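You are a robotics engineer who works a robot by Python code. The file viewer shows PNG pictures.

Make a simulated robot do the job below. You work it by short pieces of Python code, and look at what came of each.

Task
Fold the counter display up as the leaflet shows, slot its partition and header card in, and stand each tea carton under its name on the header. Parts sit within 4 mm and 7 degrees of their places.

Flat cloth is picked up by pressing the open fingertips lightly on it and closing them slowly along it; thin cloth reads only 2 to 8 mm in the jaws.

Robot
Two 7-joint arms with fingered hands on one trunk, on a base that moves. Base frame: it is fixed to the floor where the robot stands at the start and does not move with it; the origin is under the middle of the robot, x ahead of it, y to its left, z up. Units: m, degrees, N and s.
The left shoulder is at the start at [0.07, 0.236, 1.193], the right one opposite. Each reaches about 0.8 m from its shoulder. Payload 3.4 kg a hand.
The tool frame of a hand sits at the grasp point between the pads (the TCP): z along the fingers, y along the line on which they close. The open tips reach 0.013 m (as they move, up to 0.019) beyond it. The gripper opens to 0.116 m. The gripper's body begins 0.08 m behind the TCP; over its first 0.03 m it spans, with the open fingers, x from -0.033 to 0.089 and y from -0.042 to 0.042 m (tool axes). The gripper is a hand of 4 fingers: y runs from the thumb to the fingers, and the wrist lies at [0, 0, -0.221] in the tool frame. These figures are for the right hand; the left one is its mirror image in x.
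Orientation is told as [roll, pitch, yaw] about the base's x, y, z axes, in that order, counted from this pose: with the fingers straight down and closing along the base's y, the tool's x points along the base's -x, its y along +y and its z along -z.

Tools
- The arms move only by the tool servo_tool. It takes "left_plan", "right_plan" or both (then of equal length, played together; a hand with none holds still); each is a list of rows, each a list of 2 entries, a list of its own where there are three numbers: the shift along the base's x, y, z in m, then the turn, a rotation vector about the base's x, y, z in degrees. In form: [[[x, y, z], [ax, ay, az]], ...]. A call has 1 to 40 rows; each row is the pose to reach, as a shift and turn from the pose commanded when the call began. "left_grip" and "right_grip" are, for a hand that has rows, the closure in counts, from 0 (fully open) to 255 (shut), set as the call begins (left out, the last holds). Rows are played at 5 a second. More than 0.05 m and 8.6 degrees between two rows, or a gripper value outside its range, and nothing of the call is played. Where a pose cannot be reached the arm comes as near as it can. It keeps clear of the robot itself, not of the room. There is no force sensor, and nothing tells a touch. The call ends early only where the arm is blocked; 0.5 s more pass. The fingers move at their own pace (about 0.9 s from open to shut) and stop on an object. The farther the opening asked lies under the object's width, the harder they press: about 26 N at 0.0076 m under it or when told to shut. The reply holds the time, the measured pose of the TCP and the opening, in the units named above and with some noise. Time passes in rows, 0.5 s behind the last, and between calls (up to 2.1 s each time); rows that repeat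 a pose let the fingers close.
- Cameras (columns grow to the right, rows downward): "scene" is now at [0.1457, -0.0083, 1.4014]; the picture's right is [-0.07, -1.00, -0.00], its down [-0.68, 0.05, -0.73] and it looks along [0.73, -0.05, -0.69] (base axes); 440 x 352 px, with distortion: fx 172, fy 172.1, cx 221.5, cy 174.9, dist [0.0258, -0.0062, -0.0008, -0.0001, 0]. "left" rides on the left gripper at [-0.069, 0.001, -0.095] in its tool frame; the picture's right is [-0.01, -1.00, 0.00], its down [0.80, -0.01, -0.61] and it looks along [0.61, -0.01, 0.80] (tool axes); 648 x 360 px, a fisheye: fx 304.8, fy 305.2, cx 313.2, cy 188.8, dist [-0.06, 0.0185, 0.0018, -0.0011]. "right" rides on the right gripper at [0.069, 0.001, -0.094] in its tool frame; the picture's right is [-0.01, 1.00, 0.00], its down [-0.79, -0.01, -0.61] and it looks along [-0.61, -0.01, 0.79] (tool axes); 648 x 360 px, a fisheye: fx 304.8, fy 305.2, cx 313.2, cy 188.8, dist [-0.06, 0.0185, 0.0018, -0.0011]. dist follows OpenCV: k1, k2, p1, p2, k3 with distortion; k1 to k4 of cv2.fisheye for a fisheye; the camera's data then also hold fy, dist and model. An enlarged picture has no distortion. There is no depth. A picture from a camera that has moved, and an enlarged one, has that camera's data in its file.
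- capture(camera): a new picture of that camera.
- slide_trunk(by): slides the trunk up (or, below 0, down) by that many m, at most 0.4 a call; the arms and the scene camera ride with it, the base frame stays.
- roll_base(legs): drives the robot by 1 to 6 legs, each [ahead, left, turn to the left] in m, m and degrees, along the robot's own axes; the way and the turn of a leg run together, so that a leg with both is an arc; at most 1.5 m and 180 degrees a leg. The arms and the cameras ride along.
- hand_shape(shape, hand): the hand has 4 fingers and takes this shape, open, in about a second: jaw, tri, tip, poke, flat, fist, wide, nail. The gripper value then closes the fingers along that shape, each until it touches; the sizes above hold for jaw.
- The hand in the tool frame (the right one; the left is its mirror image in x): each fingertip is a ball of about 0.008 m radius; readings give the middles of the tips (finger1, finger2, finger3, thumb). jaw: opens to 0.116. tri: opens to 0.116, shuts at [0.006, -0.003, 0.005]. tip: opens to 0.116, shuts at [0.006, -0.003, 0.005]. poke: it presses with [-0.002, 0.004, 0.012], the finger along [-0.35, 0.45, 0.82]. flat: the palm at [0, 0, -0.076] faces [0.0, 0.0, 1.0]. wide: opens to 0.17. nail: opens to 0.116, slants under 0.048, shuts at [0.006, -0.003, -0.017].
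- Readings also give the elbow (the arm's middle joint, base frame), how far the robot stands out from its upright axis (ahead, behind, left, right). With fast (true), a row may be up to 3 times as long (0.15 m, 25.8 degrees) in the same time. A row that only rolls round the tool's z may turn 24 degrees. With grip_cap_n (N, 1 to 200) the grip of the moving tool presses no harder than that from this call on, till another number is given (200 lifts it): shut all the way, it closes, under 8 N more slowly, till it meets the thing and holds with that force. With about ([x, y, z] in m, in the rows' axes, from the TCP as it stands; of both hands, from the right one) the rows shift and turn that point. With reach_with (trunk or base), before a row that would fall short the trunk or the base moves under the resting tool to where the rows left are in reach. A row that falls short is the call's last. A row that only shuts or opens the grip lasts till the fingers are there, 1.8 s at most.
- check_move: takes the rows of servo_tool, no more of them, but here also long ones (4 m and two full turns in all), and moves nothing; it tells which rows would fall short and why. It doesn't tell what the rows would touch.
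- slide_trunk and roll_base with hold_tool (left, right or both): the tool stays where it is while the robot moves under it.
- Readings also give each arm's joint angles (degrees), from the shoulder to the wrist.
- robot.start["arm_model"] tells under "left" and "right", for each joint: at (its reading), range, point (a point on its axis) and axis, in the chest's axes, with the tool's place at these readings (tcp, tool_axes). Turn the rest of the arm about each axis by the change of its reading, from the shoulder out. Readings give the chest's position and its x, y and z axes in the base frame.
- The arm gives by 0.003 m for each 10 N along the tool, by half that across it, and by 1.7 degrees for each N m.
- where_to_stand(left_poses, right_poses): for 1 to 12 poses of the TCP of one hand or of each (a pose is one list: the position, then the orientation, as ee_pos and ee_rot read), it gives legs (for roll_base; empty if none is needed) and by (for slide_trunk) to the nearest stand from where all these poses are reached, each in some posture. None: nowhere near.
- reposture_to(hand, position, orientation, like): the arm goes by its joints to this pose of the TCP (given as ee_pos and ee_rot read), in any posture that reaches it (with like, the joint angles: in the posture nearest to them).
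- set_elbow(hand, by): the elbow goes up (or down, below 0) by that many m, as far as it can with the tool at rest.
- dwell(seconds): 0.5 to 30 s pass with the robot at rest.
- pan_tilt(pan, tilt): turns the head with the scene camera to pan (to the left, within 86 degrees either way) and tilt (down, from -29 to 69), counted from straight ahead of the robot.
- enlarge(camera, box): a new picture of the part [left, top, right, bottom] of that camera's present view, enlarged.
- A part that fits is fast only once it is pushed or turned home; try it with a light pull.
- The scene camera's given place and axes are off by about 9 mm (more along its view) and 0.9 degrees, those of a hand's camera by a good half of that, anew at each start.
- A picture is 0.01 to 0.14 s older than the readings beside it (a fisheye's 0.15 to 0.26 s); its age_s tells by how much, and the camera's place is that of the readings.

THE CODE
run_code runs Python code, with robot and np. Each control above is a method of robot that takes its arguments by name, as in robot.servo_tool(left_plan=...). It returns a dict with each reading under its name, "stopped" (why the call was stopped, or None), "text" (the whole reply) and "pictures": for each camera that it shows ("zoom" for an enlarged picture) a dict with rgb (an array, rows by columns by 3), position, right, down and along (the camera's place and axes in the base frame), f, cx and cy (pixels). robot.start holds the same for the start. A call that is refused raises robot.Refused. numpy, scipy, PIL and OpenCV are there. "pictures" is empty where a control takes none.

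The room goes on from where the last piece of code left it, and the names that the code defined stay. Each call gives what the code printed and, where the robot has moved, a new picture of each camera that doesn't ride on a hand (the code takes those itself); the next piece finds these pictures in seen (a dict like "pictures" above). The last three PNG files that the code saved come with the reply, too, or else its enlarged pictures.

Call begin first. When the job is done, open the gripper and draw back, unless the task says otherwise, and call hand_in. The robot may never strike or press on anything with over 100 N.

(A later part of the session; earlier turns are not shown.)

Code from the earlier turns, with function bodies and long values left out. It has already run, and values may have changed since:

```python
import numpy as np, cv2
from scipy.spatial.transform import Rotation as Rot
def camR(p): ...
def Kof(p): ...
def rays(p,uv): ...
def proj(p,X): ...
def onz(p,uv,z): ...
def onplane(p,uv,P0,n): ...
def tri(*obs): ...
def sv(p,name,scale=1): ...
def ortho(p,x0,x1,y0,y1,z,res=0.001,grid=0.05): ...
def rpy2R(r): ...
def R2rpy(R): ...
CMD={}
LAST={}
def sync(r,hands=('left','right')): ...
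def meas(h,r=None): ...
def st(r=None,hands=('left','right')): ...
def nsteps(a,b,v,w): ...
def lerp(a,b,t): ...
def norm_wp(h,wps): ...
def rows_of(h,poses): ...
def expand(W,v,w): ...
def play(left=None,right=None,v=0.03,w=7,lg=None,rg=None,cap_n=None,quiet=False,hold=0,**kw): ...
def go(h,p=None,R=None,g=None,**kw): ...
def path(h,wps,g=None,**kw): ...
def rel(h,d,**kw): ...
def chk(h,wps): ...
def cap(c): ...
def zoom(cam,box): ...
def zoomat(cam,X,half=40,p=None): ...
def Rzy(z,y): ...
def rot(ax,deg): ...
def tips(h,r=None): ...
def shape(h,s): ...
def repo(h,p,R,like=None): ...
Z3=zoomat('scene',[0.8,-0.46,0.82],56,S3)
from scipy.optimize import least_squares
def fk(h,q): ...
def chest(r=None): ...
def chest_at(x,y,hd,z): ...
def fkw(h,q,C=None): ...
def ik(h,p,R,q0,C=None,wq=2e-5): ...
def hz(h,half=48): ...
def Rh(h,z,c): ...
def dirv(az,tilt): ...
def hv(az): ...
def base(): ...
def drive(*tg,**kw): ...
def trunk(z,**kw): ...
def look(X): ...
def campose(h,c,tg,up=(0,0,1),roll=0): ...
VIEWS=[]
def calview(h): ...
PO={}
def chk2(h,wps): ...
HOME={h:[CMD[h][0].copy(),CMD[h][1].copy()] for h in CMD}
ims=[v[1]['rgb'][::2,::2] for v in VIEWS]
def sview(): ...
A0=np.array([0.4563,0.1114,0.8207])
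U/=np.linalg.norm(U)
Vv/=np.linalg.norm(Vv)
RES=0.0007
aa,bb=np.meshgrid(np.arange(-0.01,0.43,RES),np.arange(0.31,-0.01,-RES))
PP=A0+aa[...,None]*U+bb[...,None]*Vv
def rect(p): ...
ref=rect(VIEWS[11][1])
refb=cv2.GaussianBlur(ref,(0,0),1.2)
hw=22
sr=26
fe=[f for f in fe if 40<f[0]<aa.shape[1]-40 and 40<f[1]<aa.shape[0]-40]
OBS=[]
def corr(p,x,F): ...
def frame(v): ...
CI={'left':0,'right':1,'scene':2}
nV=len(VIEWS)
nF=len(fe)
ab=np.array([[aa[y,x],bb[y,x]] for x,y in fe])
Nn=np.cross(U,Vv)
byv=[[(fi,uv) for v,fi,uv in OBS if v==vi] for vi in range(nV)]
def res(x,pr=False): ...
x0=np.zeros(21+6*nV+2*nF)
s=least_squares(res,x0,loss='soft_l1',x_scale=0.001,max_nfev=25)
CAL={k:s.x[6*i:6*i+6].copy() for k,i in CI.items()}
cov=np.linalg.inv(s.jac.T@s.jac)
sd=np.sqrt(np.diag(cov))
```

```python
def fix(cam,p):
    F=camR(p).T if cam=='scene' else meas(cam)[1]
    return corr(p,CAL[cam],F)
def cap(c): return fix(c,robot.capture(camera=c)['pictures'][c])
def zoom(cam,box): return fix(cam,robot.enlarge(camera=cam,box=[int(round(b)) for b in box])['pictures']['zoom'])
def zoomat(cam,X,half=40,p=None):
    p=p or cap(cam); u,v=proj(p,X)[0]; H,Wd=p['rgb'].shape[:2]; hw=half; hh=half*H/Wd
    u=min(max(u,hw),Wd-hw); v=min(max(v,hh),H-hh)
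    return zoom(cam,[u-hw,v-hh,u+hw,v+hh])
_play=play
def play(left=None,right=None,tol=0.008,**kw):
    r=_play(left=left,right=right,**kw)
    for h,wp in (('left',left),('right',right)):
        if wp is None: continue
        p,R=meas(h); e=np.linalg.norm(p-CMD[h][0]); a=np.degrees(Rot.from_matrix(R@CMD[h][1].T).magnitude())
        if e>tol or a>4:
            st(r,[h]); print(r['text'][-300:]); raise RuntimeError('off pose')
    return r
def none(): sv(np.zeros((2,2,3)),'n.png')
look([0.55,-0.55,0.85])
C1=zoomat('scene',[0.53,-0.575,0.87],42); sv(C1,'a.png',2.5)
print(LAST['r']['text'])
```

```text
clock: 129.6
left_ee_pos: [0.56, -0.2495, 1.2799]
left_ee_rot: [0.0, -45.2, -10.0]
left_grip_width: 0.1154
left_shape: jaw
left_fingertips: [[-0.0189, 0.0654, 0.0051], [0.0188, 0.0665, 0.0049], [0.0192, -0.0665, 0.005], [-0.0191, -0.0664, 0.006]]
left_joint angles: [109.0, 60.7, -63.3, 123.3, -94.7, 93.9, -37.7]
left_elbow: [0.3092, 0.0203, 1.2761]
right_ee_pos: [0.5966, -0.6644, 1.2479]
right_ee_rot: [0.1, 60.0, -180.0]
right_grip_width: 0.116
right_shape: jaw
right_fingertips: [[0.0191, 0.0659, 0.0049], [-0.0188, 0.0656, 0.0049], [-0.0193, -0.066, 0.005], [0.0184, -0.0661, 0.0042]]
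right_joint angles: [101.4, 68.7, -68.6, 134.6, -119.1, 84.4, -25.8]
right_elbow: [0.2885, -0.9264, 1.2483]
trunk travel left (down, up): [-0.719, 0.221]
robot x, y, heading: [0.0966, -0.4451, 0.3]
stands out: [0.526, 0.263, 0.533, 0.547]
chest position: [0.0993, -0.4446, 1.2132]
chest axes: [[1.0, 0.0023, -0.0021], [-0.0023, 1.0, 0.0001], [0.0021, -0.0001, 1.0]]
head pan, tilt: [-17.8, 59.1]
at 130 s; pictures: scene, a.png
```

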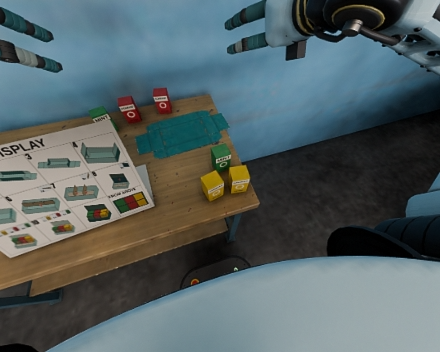

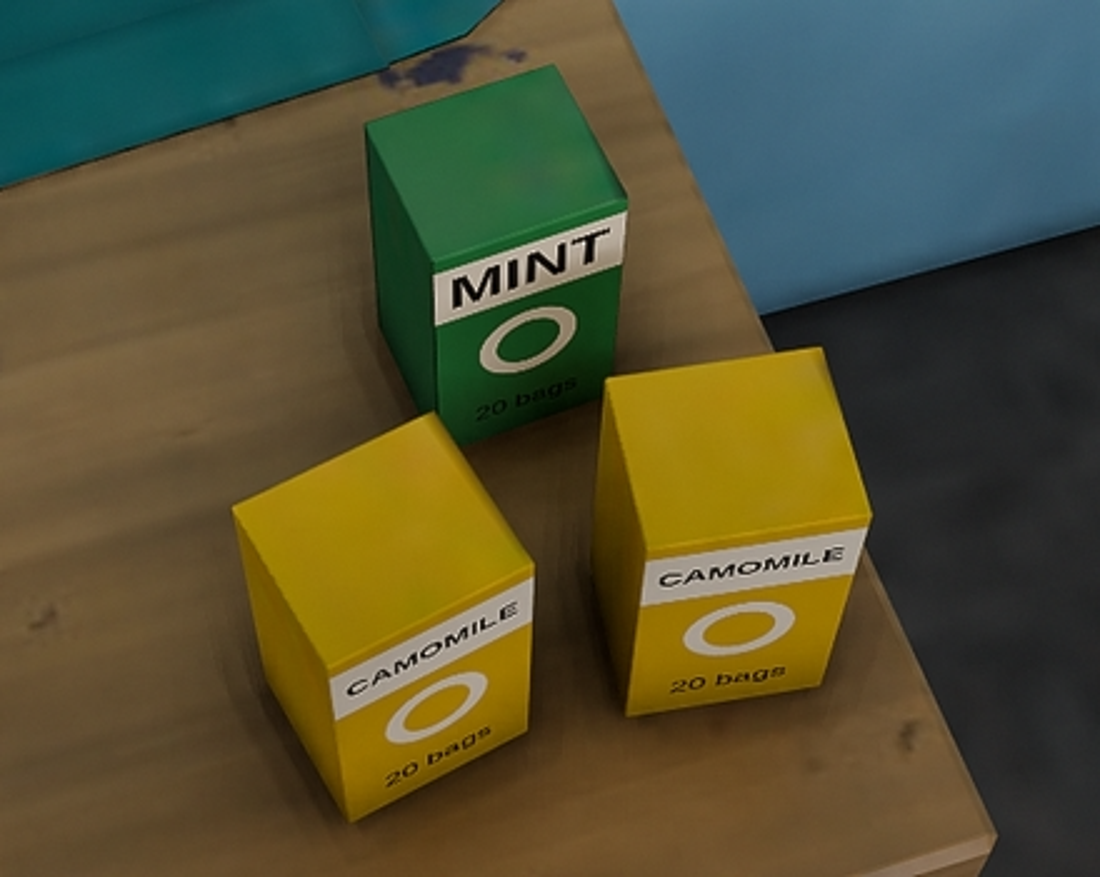

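```python
def px(uv,s): return (np.array(uv,float)+0.5)/s-0.5
def sweep(p,q,box,zs,res=0.001):
    out=[]
    for z in zs:
        a=ortho(p,*box,z,res=res,grid=0).mean(2); b=ortho(q,*box,z,res=res,grid=0).mean(2)
        a=cv2.GaussianBlur(a,(0,0),1.5)-cv2.GaussianBlur(a,(0,0),8); b=cv2.GaussianBlur(b,(0,0),1.5)-cv2.GaussianBlur(b,(0,0),8)
        out.append((a*b).sum()/np.sqrt((a*a).sum()*(b*b).sum()))
    i=int(np.argmax(out)); return zs[i],out[i]
T1=zoomat('scene',[0.58,-0.40,0.82],45)
Lq=cap('left');Rq=cap('right')
T2=zoomat('right',[0.58,-0.40,0.82],70,Rq); T3=zoomat('left',[0.58,-0.40,0.82],70,Lq)
zs=np.arange(0.80,0.835,0.001)
for q in (T2,T3,fix('scene',Z3)): print(sweep(T1,q,(0.56,0.69,-0.45,-0.32),zs))
print(sweep(T2,T3,(0.56,0.69,-0.45,-0.32),zs))
for zt in (0.812,0.816,0.82):
    B=onz(C1,px([[351,824],[528,730],[628,717],[821,686]],2.5),zt)
    n=np.cross(B[1]-B[0],[0,0,1]); print(zt,B,np.linalg.norm(B[1]-B[0]),onplane(C1,px([[329,668],[535,565]],2.5),B[0],n))
sv(np.hstack([cv2.resize(t['rgb'],(440,300)) for t in (T1,T2,T3)]),'a.png')
```

```text
(np.float64(0.8330000000000001), np.float64(0.14330966855487487))
(np.float64(0.8240000000000001), np.float64(0.2227436514111172))
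(np.float64(0.8340000000000001), np.float64(0.11652234871449654))
(np.float64(0.8), np.float64(0.021462928190818225))
0.812 [[ 0.4574 -0.4959  0.812 ]
 [ 0.4707 -0.5523  0.812 ]
 [ 0.4663 -0.5812  0.812 ]
 [ 0.4596 -0.6385  0.812 ]] 0.05786162456773952 [[ 0.4574 -0.4958  0.9134]
 [ 0.4707 -0.5523  0.9124]]
0.816 [[ 0.4558 -0.4957  0.816 ]
 [ 0.469  -0.5517  0.816 ]
 [ 0.4647 -0.5805  0.816 ]
 [ 0.4579 -0.6373  0.816 ]] 0.05746908791147512 [[ 0.4558 -0.4956  0.9167]
 [ 0.469  -0.5517  0.9157]]
0.82 [[ 0.4543 -0.4955  0.82  ]
 [ 0.4673 -0.5511  0.82  ]
 [ 0.463  -0.5797  0.82  ]
 [ 0.4563 -0.6361  0.82  ]] 0.05707655125521071 [[ 0.4542 -0.4954  0.92  ]
 [ 0.4673 -0.5511  0.919 ]]
at 130 s; pictures: a.png
```

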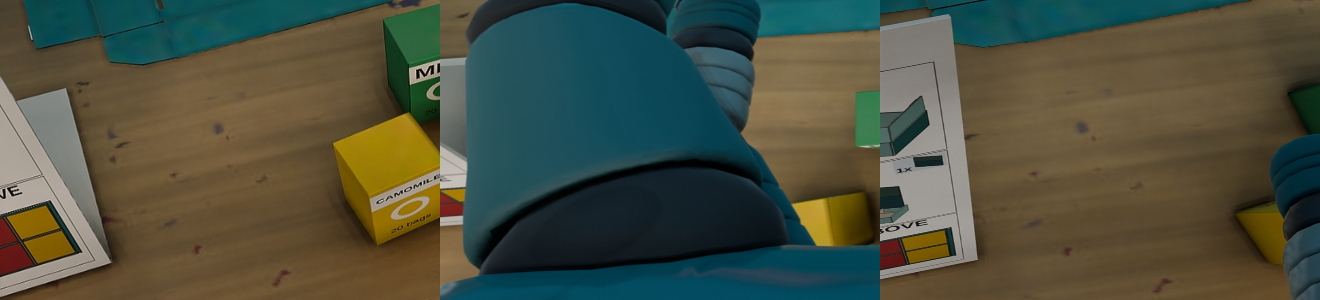

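```python
for box in ((0.50,0.64,-0.46,-0.34),(0.58,0.76,-0.45,-0.33)): print(sweep(T1,T3,box,np.arange(0.80,0.835,0.0005)))
k=lambda t,u,v:[u*t['rgb'].shape[1]/440,v*t['rgb'].shape[0]/300]
print(tri((T1,k(T1,218,129)),(T3,k(T3,1081-880,128))))
print(tri((T1,k(T1,281,277)),(T3,k(T3,1165-880,284))))
print(tri((T1,k(T1,111,263)),(T3,k(T3,977-880,260))))
print(onz(C1,px([[765,313],[1099,226]],2.5),0.0))
print(onz(C1,px([[613,0],[997,838],[905,876]],2.5),0.82))
sv(np.hstack([ortho(t,0.45,0.76,-0.5,-0.3,0.82,0.0007) for t in (T1,T3)]),'a.png')
```

```text
(np.float64(0.8244999999999973), np.float64(0.976727626583232))
(np.float64(0.8244999999999973), np.float64(0.2682170033887062))
(array([ 0.6011, -0.4026,  0.8237]), array([0.0001, 0.0001]))
(array([ 0.4452, -0.423 ,  0.8255]), array([0.001, 0.001]))
(array([ 0.4898, -0.3089,  0.829 ]), array([0.0001, 0.0001]))
[[ 1.0936 -0.9492  0.    ]
 [ 1.0969 -1.2303  0.    ]]
[[ 0.7232 -0.661   0.82  ]
 [ 0.3988 -0.6663  0.82  ]
 [ 0.3958 -0.6376  0.82  ]]
at 130 s; pictures: a.png
```

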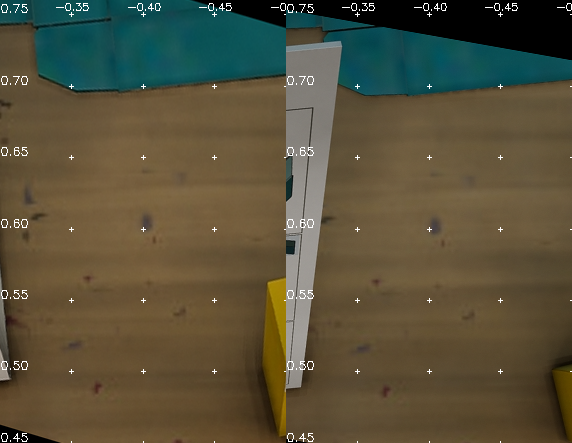

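```python
TZ=0.8245
def rectfit(P):
    # corners: near-left, near-right, far-right, far-left
    P=np.array(P); c=P.mean(0); u=(P[0]-P[1]+P[3]-P[2])/2; v=(P[3]-P[0]+P[2]-P[1])/2
    a=(np.arctan2(v[1],v[0])+np.arctan2(-u[0],u[1]))/2
    return c,np.degrees(a),np.linalg.norm(u),np.linalg.norm(v)
CT={}
for n,q in dict(y1=[[329,668],[535,565],[434,410],[233,507]],y2=[[647,550],[873,515],[822,347],[606,378]],g1=[[433,262],[628,198],[555,63],[365,125]]).items():
    CT[n]=rectfit(onz(C1,px(q,2.5),0.923)); print(n,CT[n])
print(onz(C1,px([[613,0],[997,838],[905,876]],2.5),TZ))
none()
c,a,_,_=CT['y1']
chk2('right',[([c[0],c[1],1.1],Rh('right',[0,0,-1],hv(a+90))),([c[0],c[1],0.89],None)])
chk2('right',[([c[0],c[1],1.1],Rh('right',[0,0,-1],hv(a))),([c[0],c[1],0.89],None)])
```

```text
y1 (array([ 0.484, -0.517,  0.923]), np.float64(13.053727768135664), np.float64(0.05684314114366321), np.float64(0.0511334014034988))
y2 (array([ 0.4835, -0.6095,  0.923 ]), np.float64(-6.7450947274394695), np.float64(0.05722841738705034), np.float64(0.05098426747777408))
g1 (array([ 0.5882, -0.5772,  0.923 ]), np.float64(5.790567005506504), np.float64(0.05698536984351399), np.float64(0.05078117334866129))
[[ 0.7193 -0.6595  0.8245]
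 [ 0.3974 -0.6648  0.8245]
 [ 0.3945 -0.6363  0.8245]]
5 every row is in reach
4 every row is in reach
at 130 s; pictures: scene
```

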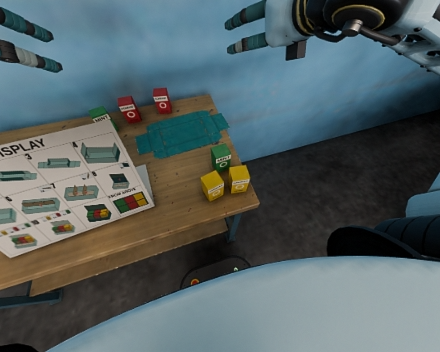

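```python
def gw(w): return int(np.clip(round(255*(1-w/0.116)),0,255))
DOWN=np.array([0,0,-1.])
go('left',[0.45,-0.08,1.25],Rh('left',dirv(0,20),hv(0)),v=0.04)
drive((0.08,-0.28,0))
c,a,_,_=CT['y1']
go('right',[c[0],c[1],1.1],Rh('right',DOWN,hv(a+90)),g=gw(0.08),v=0.04)
go('right',[c[0],c[1],0.95])
look([0.48,-0.45,0.9])
sv(zoomat('scene',[c[0],c[1],0.95],50),'a.png',1.5); sv(cap('right'),'b.png')
```

```text
left [ 0.4482 -0.0789  1.2518] [0.0, -20.2, -0.1] w 0.1154 err mm [-1.8  1.1  1.8] deg [-0.  -0.2 -0.1] q [121  86 -71 120 -73 116 -53] elb [0.2  0.06 1.25]
base [0.0837, -0.2801, -0.3] chest [0.0825, -0.275, 1.2166] None
right [ 0.4842 -0.5178  1.0995] [-0.4, 0.1, -77.0] w 0.0796 err mm [ 0.2 -0.8 -0.5] deg [ 0.   0.4 -0.1] q [  96   63  -77  118  -79  105 -137] elb [ 0.3  -0.75  1.24]
right [ 0.4848 -0.5201  0.9504] [-0.5, 0.1, -77.0] w 0.0796 err mm [ 0.8 -3.1  0.4] deg [-0.   0.5 -0.1] q [  81   66  -88  121  -96   87 -138] elb [ 0.29 -0.75  1.19]
at 141 s; pictures: scene, a.png, b.png
```

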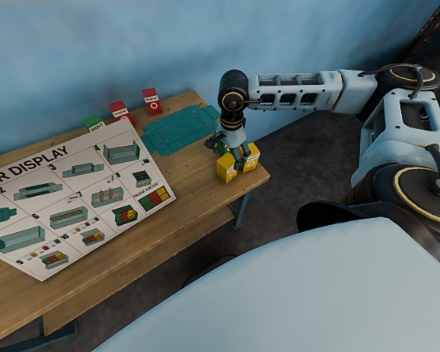

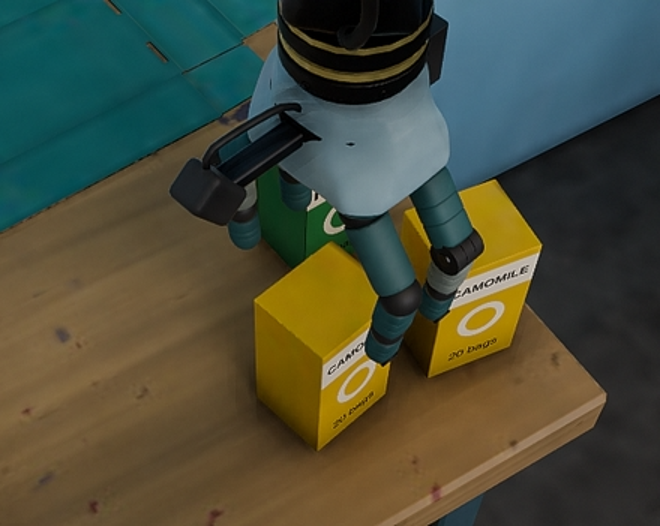

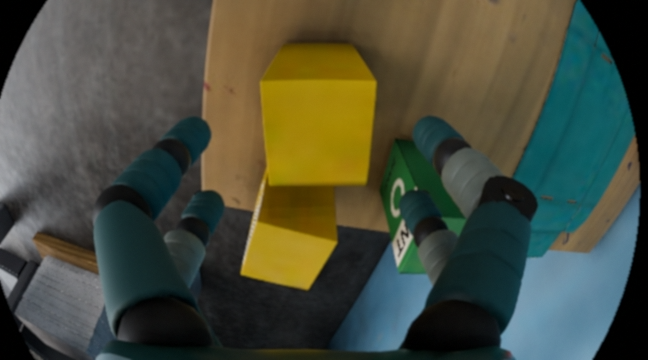

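```python
go('right',[c[0],c[1],0.903],v=0.015,hold=2)
r=go('right',g=255,cap_n=8,hold=3); print(r['right_fingertips'])
go('right',[c[0],c[1],0.96],v=0.02)
R90=Rh('right',DOWN,hv(90))
chk2('right',[([0.42,-0.40,0.96],R90),([0.42,-0.08,0.96],R90),([0.432,-0.08,0.905],R90)])
sv(cap('right'),'a.png')
```

```text
right [ 0.4844 -0.5195  0.9014] [-0.5, 0.1, -77.0] w 0.0796 err mm [ 0.4 -2.5 -1.6] deg [-0.   0.5 -0.1] q [  76   64  -91  118 -102   81 -138] elb [ 0.29 -0.75  1.18]
right [ 0.4843 -0.5196  0.9011] [-0.5, 0.1, -77.0] w 0.0468 err mm [ 0.3 -2.6 -1.9] deg [-0.   0.5 -0.1] q [  76   64  -91  118 -102   81 -138] elb [ 0.29 -0.75  1.18]
[[0.0196, 0.0321, 0.0039], [-0.0191, 0.0324, 0.0034], [-0.0188, -0.0304, 0.0037], [0.0193, -0.0298, 0.0038]]
right [ 0.4833 -0.5179  0.9578] [-0.4, 0.1, -77.0] w 0.0464 err mm [-0.7 -0.9 -2.2] deg [ 0.   0.4 -0.1] q [  81   66  -86  121  -95   88 -138] elb [ 0.29 -0.75  1.2 ]
4 right hand would fall short: row 4 (row 4: the arm would meet the robot's body; short by 0.003 m and 0.0 degrees; the last pose is in reach with the trunk moved by -0.05 m; with reach_with the robot looks for a place from which the rows are in reach)
at 146 s; pictures: scene, a.png
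```

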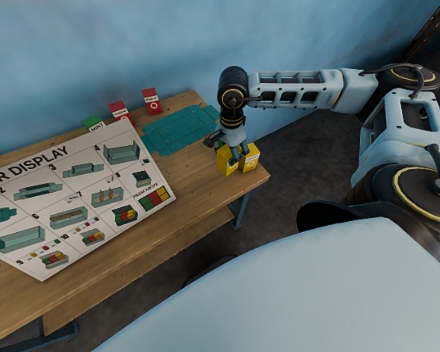

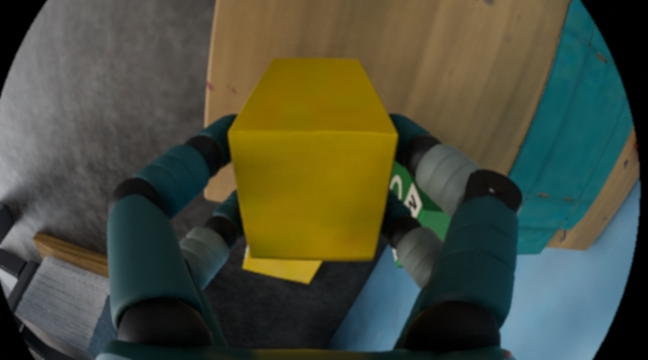

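```python
def fine(h,p,R=None,n=3,tol=0.0006,mask=(1,1,1),quiet=False,**kw):
    p=np.array(p,float); R=CMD[h][1] if R is None else R
    for i in range(n):
        a,B=meas(h); e=(p-a)*np.array(mask); dR=R@B.T
        if np.linalg.norm(e)<tol and np.degrees(Rot.from_matrix(dR).magnitude())<0.3: break
        go(h,CMD[h][0]+e,dR@CMD[h][1],quiet=True,hold=1,v=kw.get('v',0.01))
    a,B=meas(h)
    if not quiet: print('fine',h,a,np.round((a-p)*1000,1),np.round(np.degrees(Rot.from_matrix(B@R.T).as_rotvec()),1))
go('right',[0.425,-0.42,0.96],R90,quiet=True)
drive((0.06,-0.22,0))
if chk2('right',[([0.42,-0.09,0.96],R90),([0.432,-0.09,0.905],R90)]):
    path('right',[([0.42,-0.30,0.96],R90),([0.425,-0.09,0.96],R90),([0.432,-0.09,0.91],R90)])
    fine('right',[0.432,-0.09,0.905],R90)
look([0.45,-0.15,0.9]); sv(zoomat('scene',[0.43,-0.1,0.88],50),'a.png',1.5)
```

```text
base [0.0582, -0.2184, 0.2] chest [0.0592, -0.217, 1.2196] None
3 every row is in reach
right [ 0.4303 -0.0884  0.9125] [-0.2, 0.0, -90.0] w 0.046 err mm [-1.7  1.6  2.5] deg [-0.   0.2  0. ] q [  77   -7  -93   80 -102   86  -93] elb [ 0.39 -0.39  1.16]
fine right [ 0.4319 -0.0878  0.9065] [-0.1  2.2  1.5] [ 0.3  0.2 -0.3]
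at 156 s; pictures: scene, a.png
```

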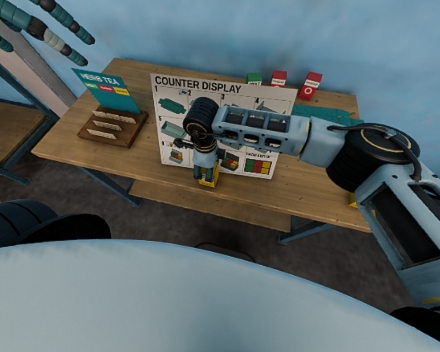

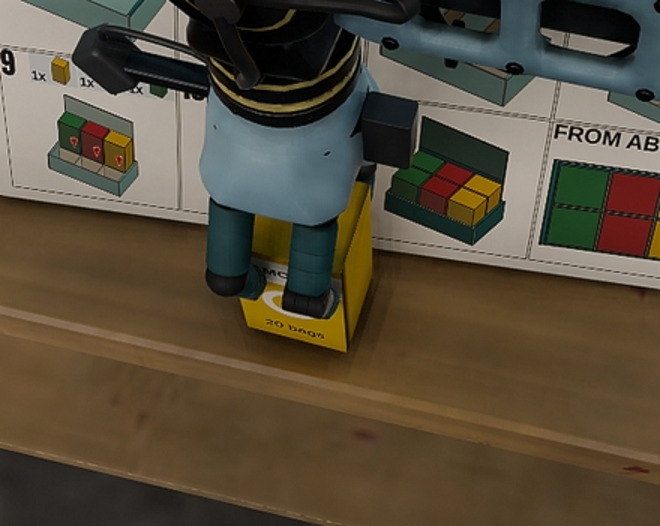

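```python
print(CMD['right'][0])
for i in range(4):
    rel('right',[0,0,-0.0015],hold=2)
    if meas('right')[0][2]<0.9015: break
go('right',g=gw(0.075),hold=2)
rel('right',[0,0,0.07],v=0.02)
none()
```

```text
[ 0.4324 -0.0909  0.9048]
right [ 0.4316 -0.0897  0.9048] [-0.2, 0.3, -90.3] w 0.0459 err mm [-0.8  1.2  1.5] deg [0.1 0.1 0. ] q [  77   -7  -94   80 -103   85  -92] elb [ 0.39 -0.39  1.16]
right [ 0.4306 -0.0895  0.903 ] [-0.2, 0.3, -90.3] w 0.0459 err mm [-1.8  1.4  1.2] deg [0.1 0.1 0. ] q [  77   -6  -94   80 -103   85  -92] elb [ 0.39 -0.39  1.16]
right [ 0.4316 -0.0897  0.901 ] [-0.2, 0.2, -90.3] w 0.0459 err mm [-0.8  1.2  0.7] deg [0.  0.1 0. ] q [  76   -7  -94   80 -103   85  -92] elb [ 0.39 -0.39  1.16]
right [ 0.4316 -0.0898  0.9007] [-0.3, 0.3, -90.3] w 0.0757 err mm [-0.8  1.1  0.4] deg [0.1 0.2 0. ] q [  76   -6  -94   80 -103   85  -92] elb [ 0.39 -0.39  1.15]
right [ 0.4296 -0.0894  0.9714] [-0.3, 0.3, -90.3] w 0.0757 err mm [-2.8  1.5  1.1] deg [0.1 0.2 0. ] q [ 83  -6 -88  83 -97  92 -91] elb [ 0.39 -0.4   1.18]
at 162 s; pictures: scene
```

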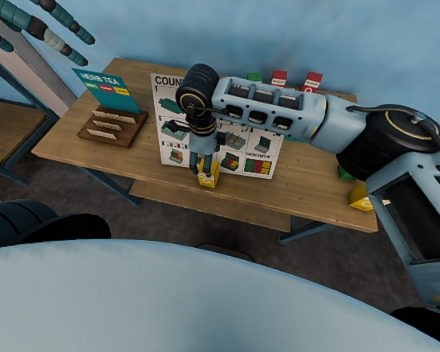

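```python
def park(n,y):
    c,a,_,_=CT[n]; Rg=Rh('right',DOWN,hv(a+90))
    p=CMD['right'][0]
    W=[([0.42,p[1],1.04],None),([0.43,-0.45,1.04],R90),([c[0],c[1],1.0],Rg),([c[0],c[1],0.95],Rg)]
    assert chk2('right',W+[([c[0],c[1],0.903],Rg)])
    path('right',W,g=gw(0.078),v=0.04,quiet=True)
    go('right',[c[0],c[1],0.903],v=0.015,hold=2)
    r=go('right',g=255,cap_n=8,hold=3); z=meas('right')[0][2]
    assert 0.042<r['right_grip_width']<0.053
    path('right',[([c[0],c[1],0.96],Rg),([0.45,-0.46,0.96],R90),([0.42,-0.35,0.96],R90),([0.425,y,0.96],R90),([0.434,y,0.915],R90)],quiet=True)
    go('right',[0.434,y,z+0.002],v=0.005,hold=2,quiet=True)
    rel('right',[0,0,z-0.0005-meas('right')[0][2]],hold=1)
    go('right',g=gw(0.075),hold=2,quiet=True)
    rel('right',[0,0,0.07],v=0.02,quiet=True)
park('y2',-0.17)
park('g1',-0.25)
go('right',[0.42,-0.45,1.08],Rh('right',DOWN,hv(30)))
sv(zoomat('scene',[0.43,-0.17,0.88],60),'a.png',1.5)
```

```text
6 every row is in reach
right [ 0.4826 -0.6087  0.9035] [-0.4, 0.0, -96.6] w 0.0777 err mm [-0.9  0.8  0.5] deg [0.  0.4 0.1] q [  66   78  -80  105  -98   78 -147] elb [ 0.2  -0.72  1.19]
right [ 0.4827 -0.6087  0.9034] [-0.4, 0.0, -96.4] w 0.0463 err mm [-0.8  0.8  0.4] deg [0.  0.4 0.3] q [  66   78  -80  105  -98   78 -147] elb [ 0.2  -0.72  1.19]
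right [ 0.4327 -0.1698  0.9023] [0.0, 0.1, -90.0] w 0.0463 err mm [-1.3  0.2  0. ] deg [0.1 0.  0. ] q [  74   10  -90   98 -106   89  -92] elb [ 0.39 -0.48  1.14]
7 every row is in reach
right [ 0.5873 -0.5766  0.9047] [-0.2, 0.1, -84.3] w 0.0776 err mm [-0.9  0.6  1.7] deg [ 0.1  0.2 -0.1] q [  72   56  -80   79  -99   83 -163] elb [ 0.3  -0.66  1.16]
right [ 0.5873 -0.5766  0.9045] [-0.2, 0.1, -84.3] w 0.0459 err mm [-0.9  0.6  1.5] deg [ 0.1  0.2 -0.1] q [  72   56  -80   79  -99   83 -163] elb [ 0.3  -0.66  1.16]
right [ 0.4323 -0.2477  0.9057] [-0.2, -0.1, -89.9] w 0.0461 err mm [-1.7  2.3  1.2] deg [-0.1  0.2  0.1] q [  70   26  -87  110 -109   91  -96] elb [ 0.37 -0.55  1.13]
right [ 0.4182 -0.4492  1.0804] [-0.1, 0.1, -149.9] w 0.0743 err mm [-1.8  0.8  0.4] deg [ 0.1 -0.   0.1] q [ 80  67 -62 129 -81 107 -57] elb [ 0.26 -0.69  1.21]
at 200 s; pictures: scene, a.png
```

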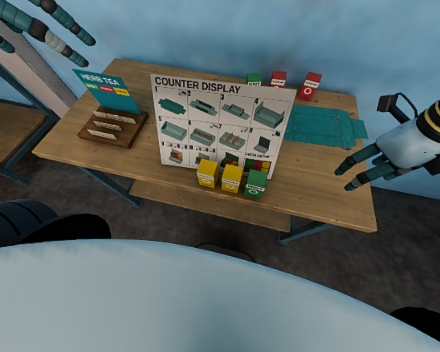

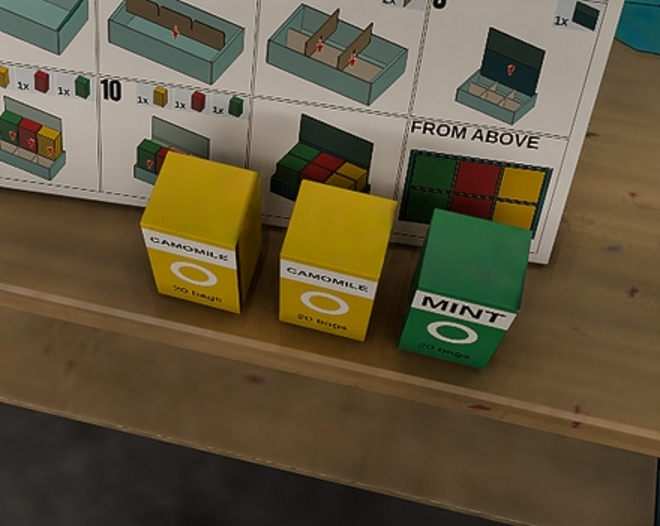

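```python
def rf(p,b=None):
    b=base() if b is None else b; return rot([0,0,1],b[2])@np.array([p[0],p[1],0])+np.array([b[0],b[1],p[2]])
def homepose(h,z=1.12):
    s=1 if h=='left' else -1; hd=base()[2]
    return rf([0.40,0.2*s,z]),Rh(h,dirv(hd-s*20,20),hv(hd+s*20))
play(left=[homepose('left',1.17)],right=[homepose('right',1.17)],v=0.04)
drive((0.0,-0.25,0),(0.0,-0.95,0),(0.10,-1.0,60),(0.42,-0.98,72))
look([0.75,-0.5,0.83]); st()
B1=zoomat('scene',[0.81,-0.47,TZ],65); sv(B1,'a.png',2)
```

```text
left [ 0.4543 -0.0196  1.1703] [-13.5, -14.5, 23.8] w 0.1154 err mm [-3.2 -2.6  0.3] deg [-0.   0.3  0.1] q [112  67 -79 129 -77  94  -3] elb [0.25 0.26 1.27]
right [ 0.4585 -0.4169  1.1696] [-13.6, 14.6, 156.8] w 0.0743 err mm [-0.4  0.1 -0.4] deg [0.  0.2 0.1] q [ 92  64 -58 128 -82 102  -3] elb [ 0.27 -0.69  1.24]
base [0.4218, -0.9803, 71.0] chest [0.4211, -0.9766, 1.2173] None
left [ 0.3619 -0.5407  1.169 ] [-13.6, -14.6, 94.9] w 0.1154 err mm [ 0.5  0.4 -0.1] deg [-0.   0.1  0. ] q [112  67 -79 129 -77  94  -3] elb [ 0.03 -0.65  1.27]
right [ 0.7388 -0.6648  1.1697] [-13.6, 14.7, -132.1] w 0.0743 err mm [ 0.5  0.4 -0.2] deg [0.1 0.1 0. ] q [ 92  64 -58 129 -82 102  -3] elb [ 0.93 -0.93  1.24]
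at 214 s; pictures: scene, a.png
```

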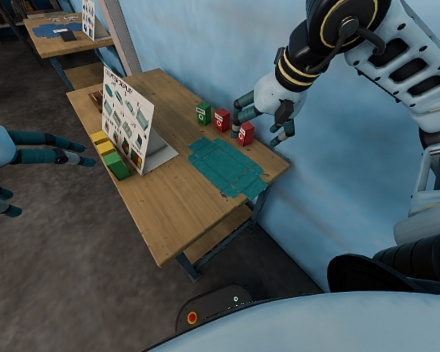

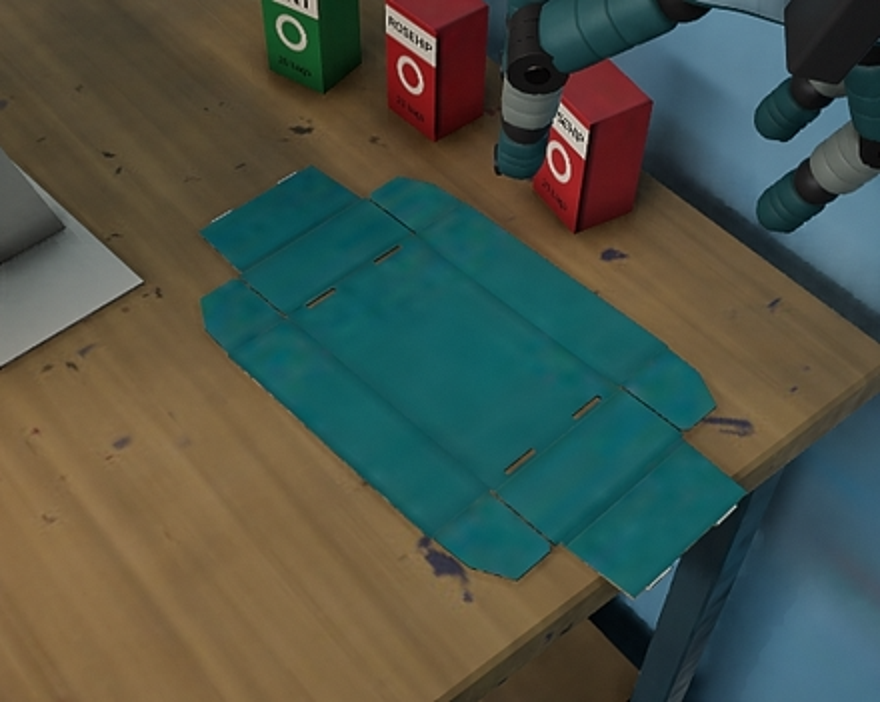

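```python
W=[([0.80,-0.50,1.04],Rh('right',dirv(90,35),[0,0,1]))]
assert chk2('right',W); path('right',W,g=0,hold=2)
P=cap('right')
Za=zoomat('right',[0.815,-0.32,TZ],90,P); Zb=zoomat('right',[0.82,-0.60,TZ],110,P)
sv(P,'a.png')
A=ortho(Za,0.68,0.95,-0.42,-0.24,TZ+0.0015,res=0.0003,grid=0.05)
B=ortho(Zb,0.68,0.95,-0.69,-0.51,TZ+0.0015,res=0.0003,grid=0.05)
sv(np.hstack([A,B]),'b.png')
```

```text
2 every row is in reach
right [ 0.8001 -0.4996  1.0396] [-0.3, 35.0, -90.2] w 0.1153 err mm [ 0.1  0.4 -0.4] deg [ 0.   0.2 -0. ] q [  74   58  -70  109 -114   68  -58] elb [ 0.92 -0.9   1.18]
at 216 s; pictures: scene, a.png, b.png
```

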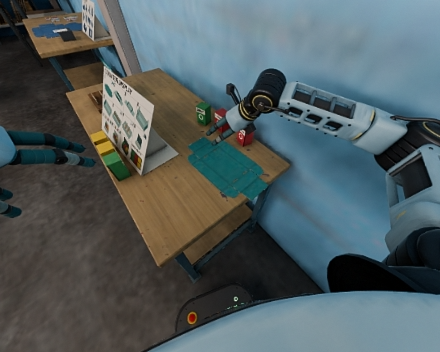

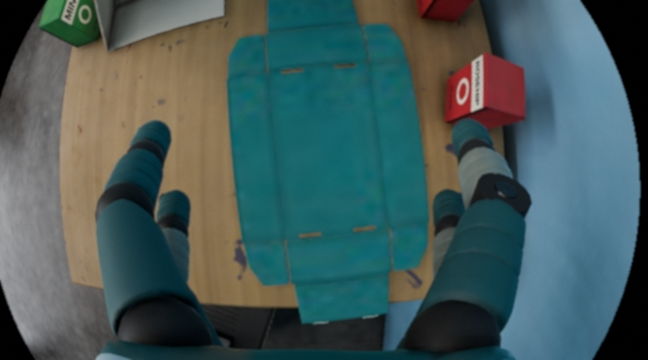

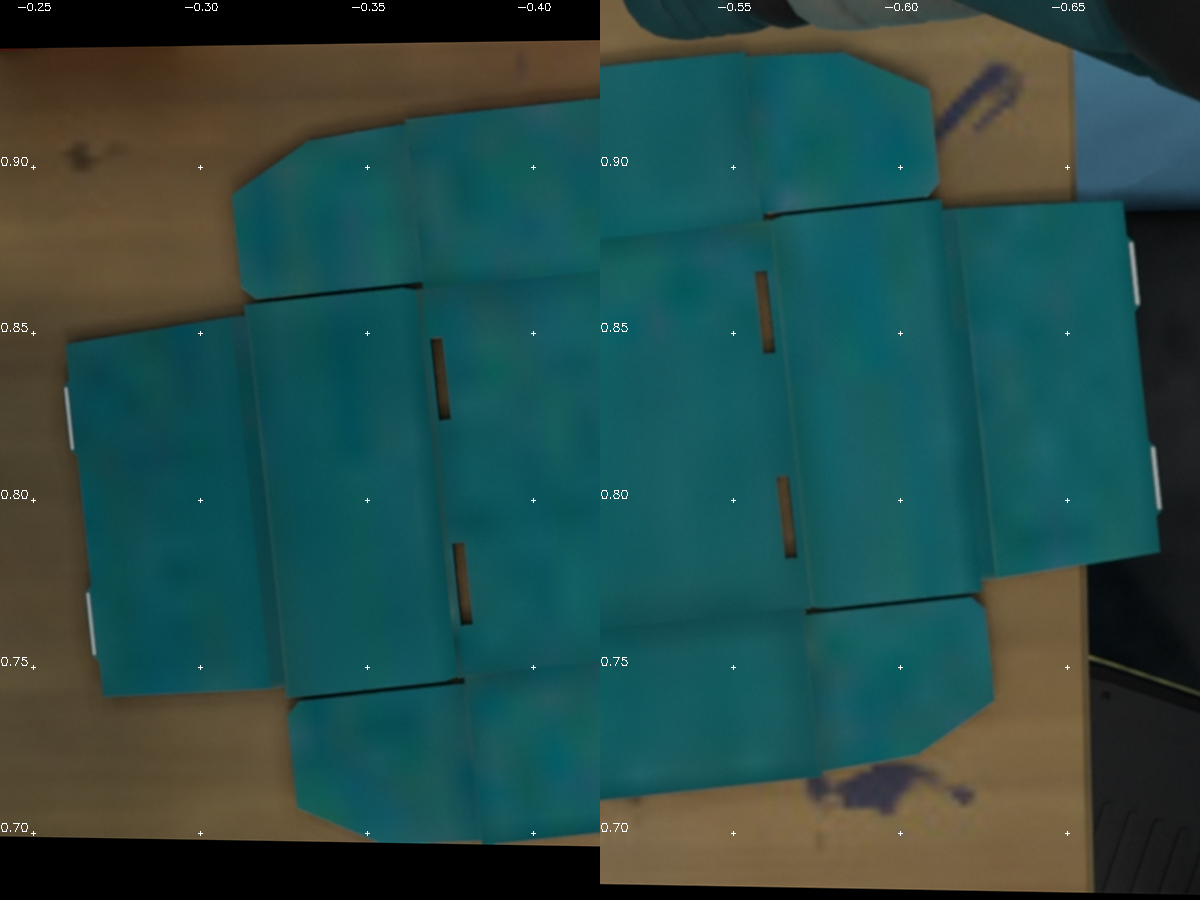

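```python
Rg=Rh('right',DOWN,hv(6.2))
W=[([0.815,-0.475,0.90],Rg)]
assert chk2('right',W+[([0.815,-0.475,0.835],Rg),([0.80,-0.55,0.835],Rg),([0.47,-0.555,0.835],Rg)])
path('right',W,g=gw(0.09)); go('right',[0.815,-0.475,0.848],v=0.015,hold=1)
def probe(h,d,n,step=0.001):
    d=np.array(d,float)
    for i in range(n):
        r=rel(h,d*step,quiet=True,hold=1); p,R=meas(h)
        print('cmd',CMD[h][0],'err',np.round((p-CMD[h][0])*1000,1),'tips z',tips(h)[:,2],'w',r[h+'_grip_width'],np.array(r[h+'_fingertips'])[:,2])
probe('right',[0,0,-1],8,0.0015)
sv(cap('right'),'a.png')
```

```text
6 every row is in reach
right [ 0.8151 -0.474   0.8986] [-0.3, 0.0, -173.7] w 0.0895 err mm [ 0.1  1.  -1.4] deg [0.3 0.  0.1] q [  72   24  -72   54 -109   88    2] elb [ 0.83 -0.78  1.14]
right [ 0.8149 -0.4748  0.8481] [-0.2, 0.1, -173.7] w 0.0895 err mm [-0.1  0.2  0.1] deg [ 0.2 -0.1  0.1] q [  68   21  -74   47 -110   81   -1] elb [ 0.81 -0.78  1.12]
cmd [ 0.815  -0.475   0.8465] err [-0.7  0.1 -0.5] tips z [0.841  0.8402 0.841  0.841 ] w 0.0895 [0.0048 0.0056 0.0052 0.0052]
cmd [ 0.815 -0.475  0.845] err [-0.2  2.3 -0. ] tips z [0.84   0.8391 0.84   0.8401] w 0.0895 [0.0048 0.0056 0.0052 0.0052]
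cmd [ 0.815  -0.475   0.8435] err [-0.6  0.8 -1.3] tips z [0.8372 0.8363 0.8372 0.8373] w 0.0895 [0.0048 0.0056 0.0052 0.0052]
cmd [ 0.815 -0.475  0.842] err [-0.1  1.1 -0.9] tips z [0.8361 0.8352 0.8361 0.8362] w 0.0895 [0.0048 0.0056 0.0052 0.0052]
cmd [ 0.815  -0.475   0.8405] err [-1.2  1.3 -0.5] tips z [0.835  0.8341 0.835  0.8351] w 0.0895 [0.0048 0.0056 0.0052 0.0052]
cmd [ 0.815 -0.475  0.839] err [0.  0.7 0.2] tips z [0.8342 0.8334 0.8342 0.8342] w 0.0895 [0.0048 0.0056 0.0052 0.0052]
cmd [ 0.815  -0.475   0.8375] err [-0.3  1.   0.2] tips z [0.8327 0.8319 0.8327 0.8327] w 0.0895 [0.0048 0.0056 0.0052 0.0052]
cmd [ 0.815 -0.475  0.836] err [1.1 0.8 0.9] tips z [0.8319 0.8311 0.8319 0.8319] w 0.0895 [0.0048 0.0056 0.0052 0.0052]
at 226 s; pictures: scene, a.png
```

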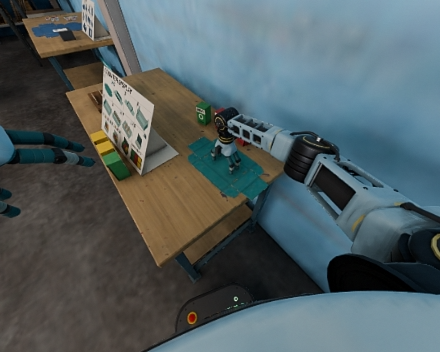

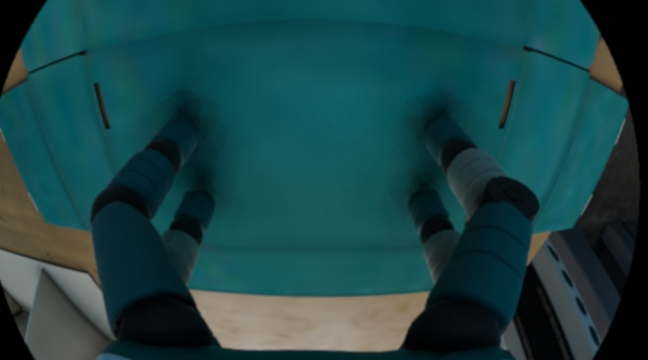

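```python
probe('right',[0,0,-1],2,0.001)
P1=cap('right')
rel('right',[-0.01,-0.03,0],v=0.008,hold=1)
print(LAST['r']['right_fingertips'])
sv(cap('right'),'a.png')
```

```text
cmd [ 0.815 -0.475  0.835] err [-1.2 -0.4 -0.5] tips z [0.8295 0.8287 0.8295 0.8295] w 0.0895 [0.0048 0.0056 0.0052 0.0052]
cmd [ 0.815 -0.475  0.834] err [-0.8 -0.2  0.1] tips z [0.8291 0.83   0.8291 0.8291] w 0.0895 [0.0048 0.0039 0.0052 0.0052]
right [ 0.806  -0.5051  0.8351] [-0.3, 0.2, -173.8] w 0.0899 err mm [ 1.  -0.1  1.1] deg [ 0.3 -0.2  0. ] q [  64   29  -75   62 -111   81    6] elb [ 0.84 -0.81  1.11]
[[0.019, 0.0536, 0.0048], [-0.0198, 0.0525, 0.0039], [-0.0189, -0.0529, 0.0052], [0.0195, -0.0529, 0.0052]]
at 229 s; pictures: scene, a.png
```

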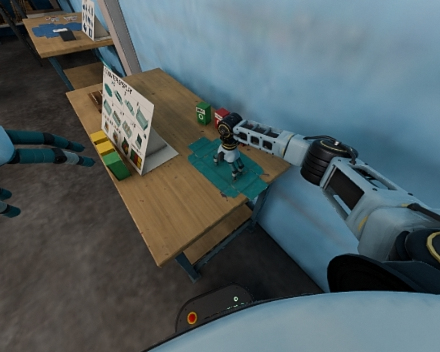

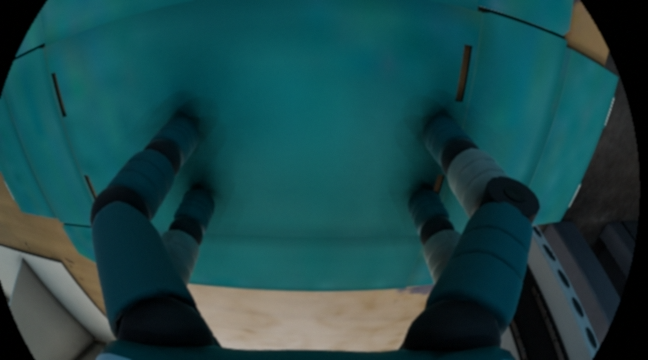

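```python
P2=cap('right'); S=cap('scene')
Zs=zoomat('scene',[0.806,-0.52,0.835],25,S)
im=cv2.resize(Zs['rgb'],None,fx=2,fy=2,interpolation=cv2.INTER_CUBIC)
for u,v in proj(Zs,tips('right')): cv2.circle(im,(int(2*u+.5),int(2*v+.5)),int(2*Zs['f']*0.008/0.8),(255,0,0),1)
sv(im,'a.png')
im=cv2.resize(P2['rgb'],None,fx=1.5,fy=1.5,interpolation=cv2.INTER_CUBIC)
for X in tips('right'):
    u,v=proj(P2,X)[0]; cv2.circle(im,(int(1.5*u),int(1.5*v)),int(1.5*P2['f']*0.008/np.linalg.norm(X-P2['position'])),(255,0,0),1)
sv(im,'b.png')
print(sweep(Zb,B1,(0.76,0.88,-0.60,-0.54),np.arange(0.81,0.835,0.0005),0.0005))
print(sweep(Zb,P2,(0.83,0.89,-0.60,-0.55),np.arange(0.81,0.835,0.0005),0.0005))
print(sweep(P1,P2,(0.83,0.89,-0.60,-0.555),np.arange(0.81,0.835,0.0005),0.0005))
```

```text
(np.float64(0.8234999999999986), np.float64(0.4934189879542966))
(np.float64(0.8309999999999977), np.float64(0.6051809204564357))
(np.float64(0.8149999999999995), np.float64(0.7095508610748992))
at 229 s; pictures: a.png, b.png
```

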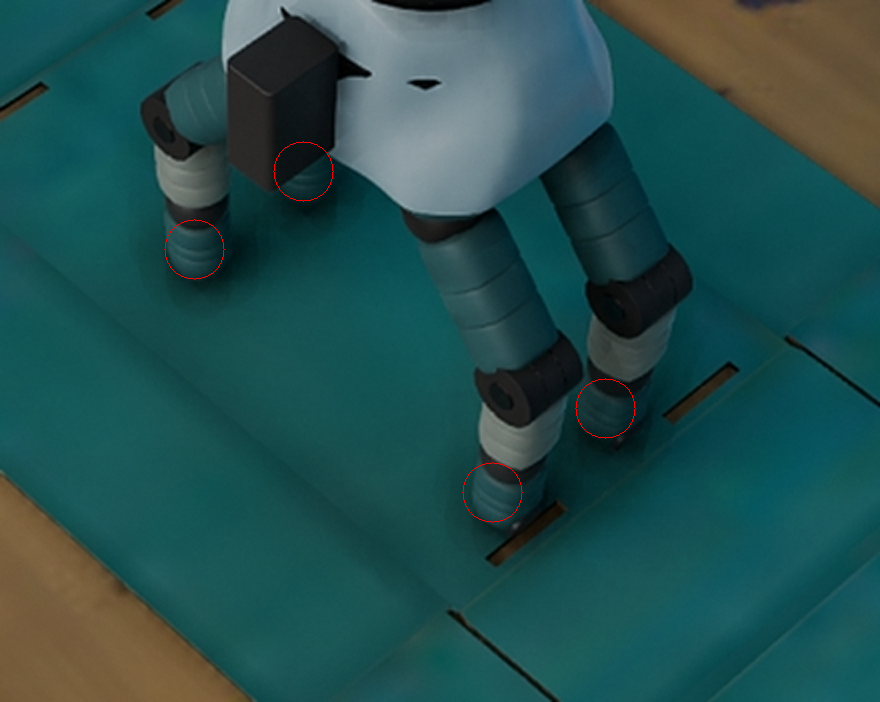

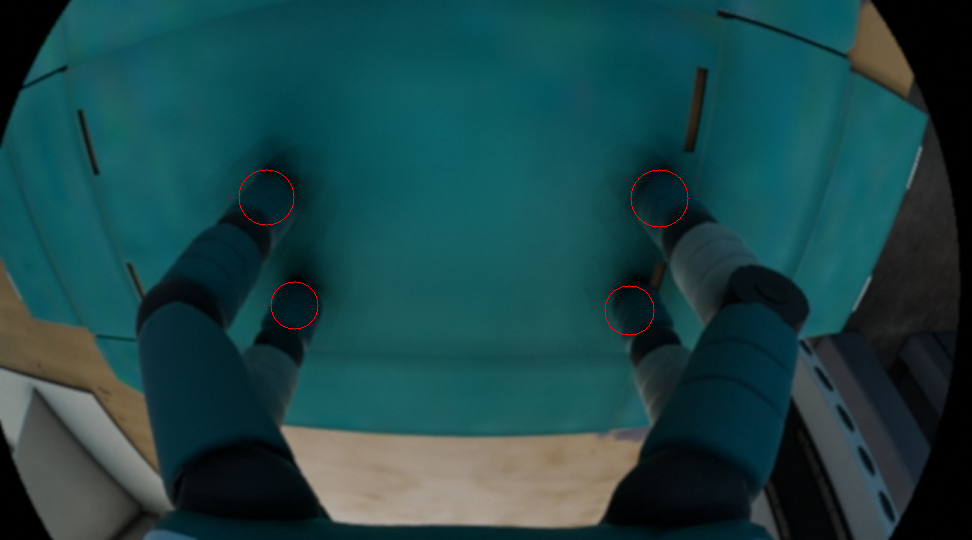

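```python
print(tri((P2,px([702,69],1.5)),(Zs,px([735,368],2))))
print(tri((P2,px([689,152],1.5)),(Zs,px([668,418],2))))
print(tri((P2,px([719,13],1.5)),(Zs,px([787,340],2))))
go('right',[0.815,-0.475,0.836],v=0.008,quiet=True)
probe('right',[0,0,-1],5,0.0015)
none()
```

```text
(array([ 0.8683, -0.5624,  0.8229]), array([0.0007, 0.0007]))
(array([ 0.844 , -0.5645,  0.824 ]), array([0.0005, 0.0005]))
(array([ 0.8852, -0.5638,  0.8227]), array([0.0005, 0.0005]))
cmd [ 0.815  -0.475   0.8345] err [-0.5  0.3 -0.9] tips z [0.8296 0.8296 0.8285 0.8285] w 0.0899 [0.0039 0.0039 0.0052 0.0052]
cmd [ 0.815 -0.475  0.833] err [-0.5  0.2  0.3] tips z [0.8293 0.8293 0.8282 0.8282] w 0.0899 [0.0039 0.0039 0.0052 0.0052]
cmd [ 0.815  -0.475   0.8315] err [-0.6  0.5  1.6] tips z [0.8291 0.8289 0.828  0.8282] w 0.0896 [0.0039 0.0039 0.0052 0.0052]
cmd [ 0.815 -0.475  0.83 ] err [-0.6  0.7  3.3] tips z [0.8279 0.8281 0.8282 0.8282] w 0.0904 [0.0053 0.0051 0.0052 0.0052]
cmd [ 0.815  -0.475   0.8285] err [0.2 0.5 6.7] tips z [0.831  0.83   0.8319 0.8301] w 0.0892 [0.0041 0.0051 0.0034 0.0052]
at 233 s; pictures: scene
```

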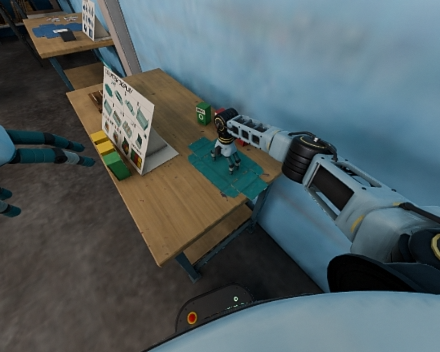

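```python
TZ=0.820
go('right',[0.815,-0.475,0.8305],quiet=True)
go('right',[0.80,-0.51,0.8305],v=0.008,hold=1)
print(LAST['r']['right_fingertips'])
sv(cap('right'),'a.png')
```

```text
right [ 0.7993 -0.5101  0.8341] [-0.1, 0.3, -173.6] w 0.0889 err mm [-0.7 -0.1  3.6] deg [ 0.1 -0.3  0.2] q [  64   29  -75   64 -111   81    8] elb [ 0.85 -0.81  1.11]
[[0.0191, 0.0528, 0.005], [-0.0187, 0.0555, 0.0032], [-0.0188, -0.0533, 0.0042], [0.0188, -0.0549, 0.0039]]
at 236 s; pictures: scene, a.png
```

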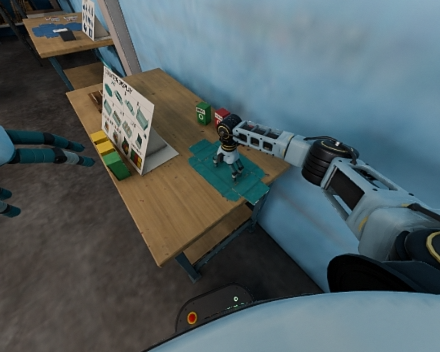

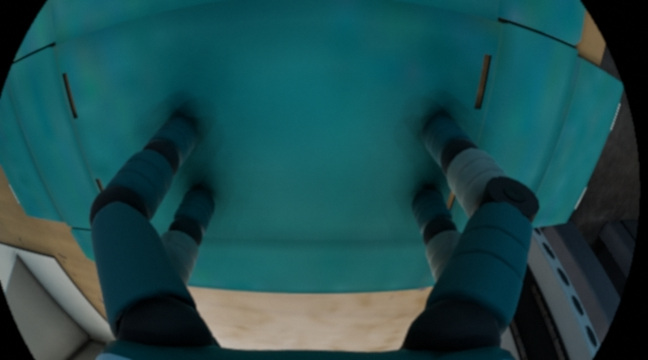

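```python
from scipy.optimize import minimize
from scipy.ndimage import map_coordinates, gaussian_filter
# blank frame: u along the long axis, v across
quad=[(0,0.110),(0.097,0.110),(0.126,0.1068),(0.1505,0.094),(0.1505,0.064),(0.150,0.0555),(0.203,0.053),(0.203,0)]
def outline():
    q=np.array(quad); return np.vstack([q,q[::-1]*[1,-1],q*[-1,-1],q[::-1]*[-1,1]])
def b2w(pose,uv,z=TZ+0.0015):
    uv=np.array(uv,float).reshape(-1,2); c,s=np.cos(np.radians(pose[2])),np.sin(np.radians(pose[2]))
    return np.c_[pose[0]+c*uv[:,0]-s*uv[:,1],pose[1]+s*uv[:,0]+c*uv[:,1],np.full(len(uv),z)]
def teal(p):
    a=p['rgb'].astype(float); return np.clip((a[...,1]-a[...,0])/(a[...,1]+a[...,0]+10)/0.35,0,1)
def fitflat(p,pose0,segs=None):
    O=outline(); pts=[];nr=[]
    for a,b in (segs or zip(O,np.roll(O,-1,0))):
        a=np.array(a);b=np.array(b);Ln=np.linalg.norm(b-a)
        if Ln<0.005: continue
        t=(b-a)/Ln
        for s in np.arange(0.002,Ln-0.001,0.003): pts.append(a+t*s); nr.append([-t[1],t[0]])
    pts=np.array(pts);nr=np.array(nr); T=gaussian_filter(teal(p),0.7)
    def sc(x,d):
        f=lambda q:map_coordinates(T,proj(p,b2w(x,q)).T[::-1],order=1,cval=0)
        return -np.mean(sum(f(pts-nr*k*d)-f(pts+nr*k*d) for k in (0.33,0.66,1)))/3
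    x=np.array(pose0,float); k=np.array([1,1,300.])
    for d in (0.03,0.01,0.003):
        s=minimize(lambda y:sc(y*k,d),x/k,method='Nelder-Mead',options=dict(initial_simplex=np.vstack([x/k,x/k+np.eye(3)*d*0.7]),xatol=1e-5,fatol=1e-5)); x=s.x*k
    print('blank',x,round(-s.fun,2)); return x
BP=fitflat(B1,[0.815,-0.469,96.2])
Z=zoomat('scene',[BP[0],BP[1],TZ],70); BP=fitflat(Z,BP)
go('right',[0.76,-0.53,0.8305],v=0.008,hold=1)
Z=zoomat('scene',[BP[0],BP[1],TZ],70); BP=fitflat(Z,BP)
none()
```

```text
blank [ 0.8171 -0.4671 95.7636] 0.54
blank [ 0.8093 -0.483  95.7024] 0.45
right [ 0.7618 -0.5288  0.8349] [-0.2, 0.1, -173.7] w 0.09 err mm [1.8 1.2 4.4] deg [ 0.2 -0.1  0.1] q [  62   32  -76   75 -113   82   16] elb [ 0.85 -0.82  1.11]
blank [ 0.7796 -0.498  95.146 ] 0.47
at 237 s; pictures: scene
```

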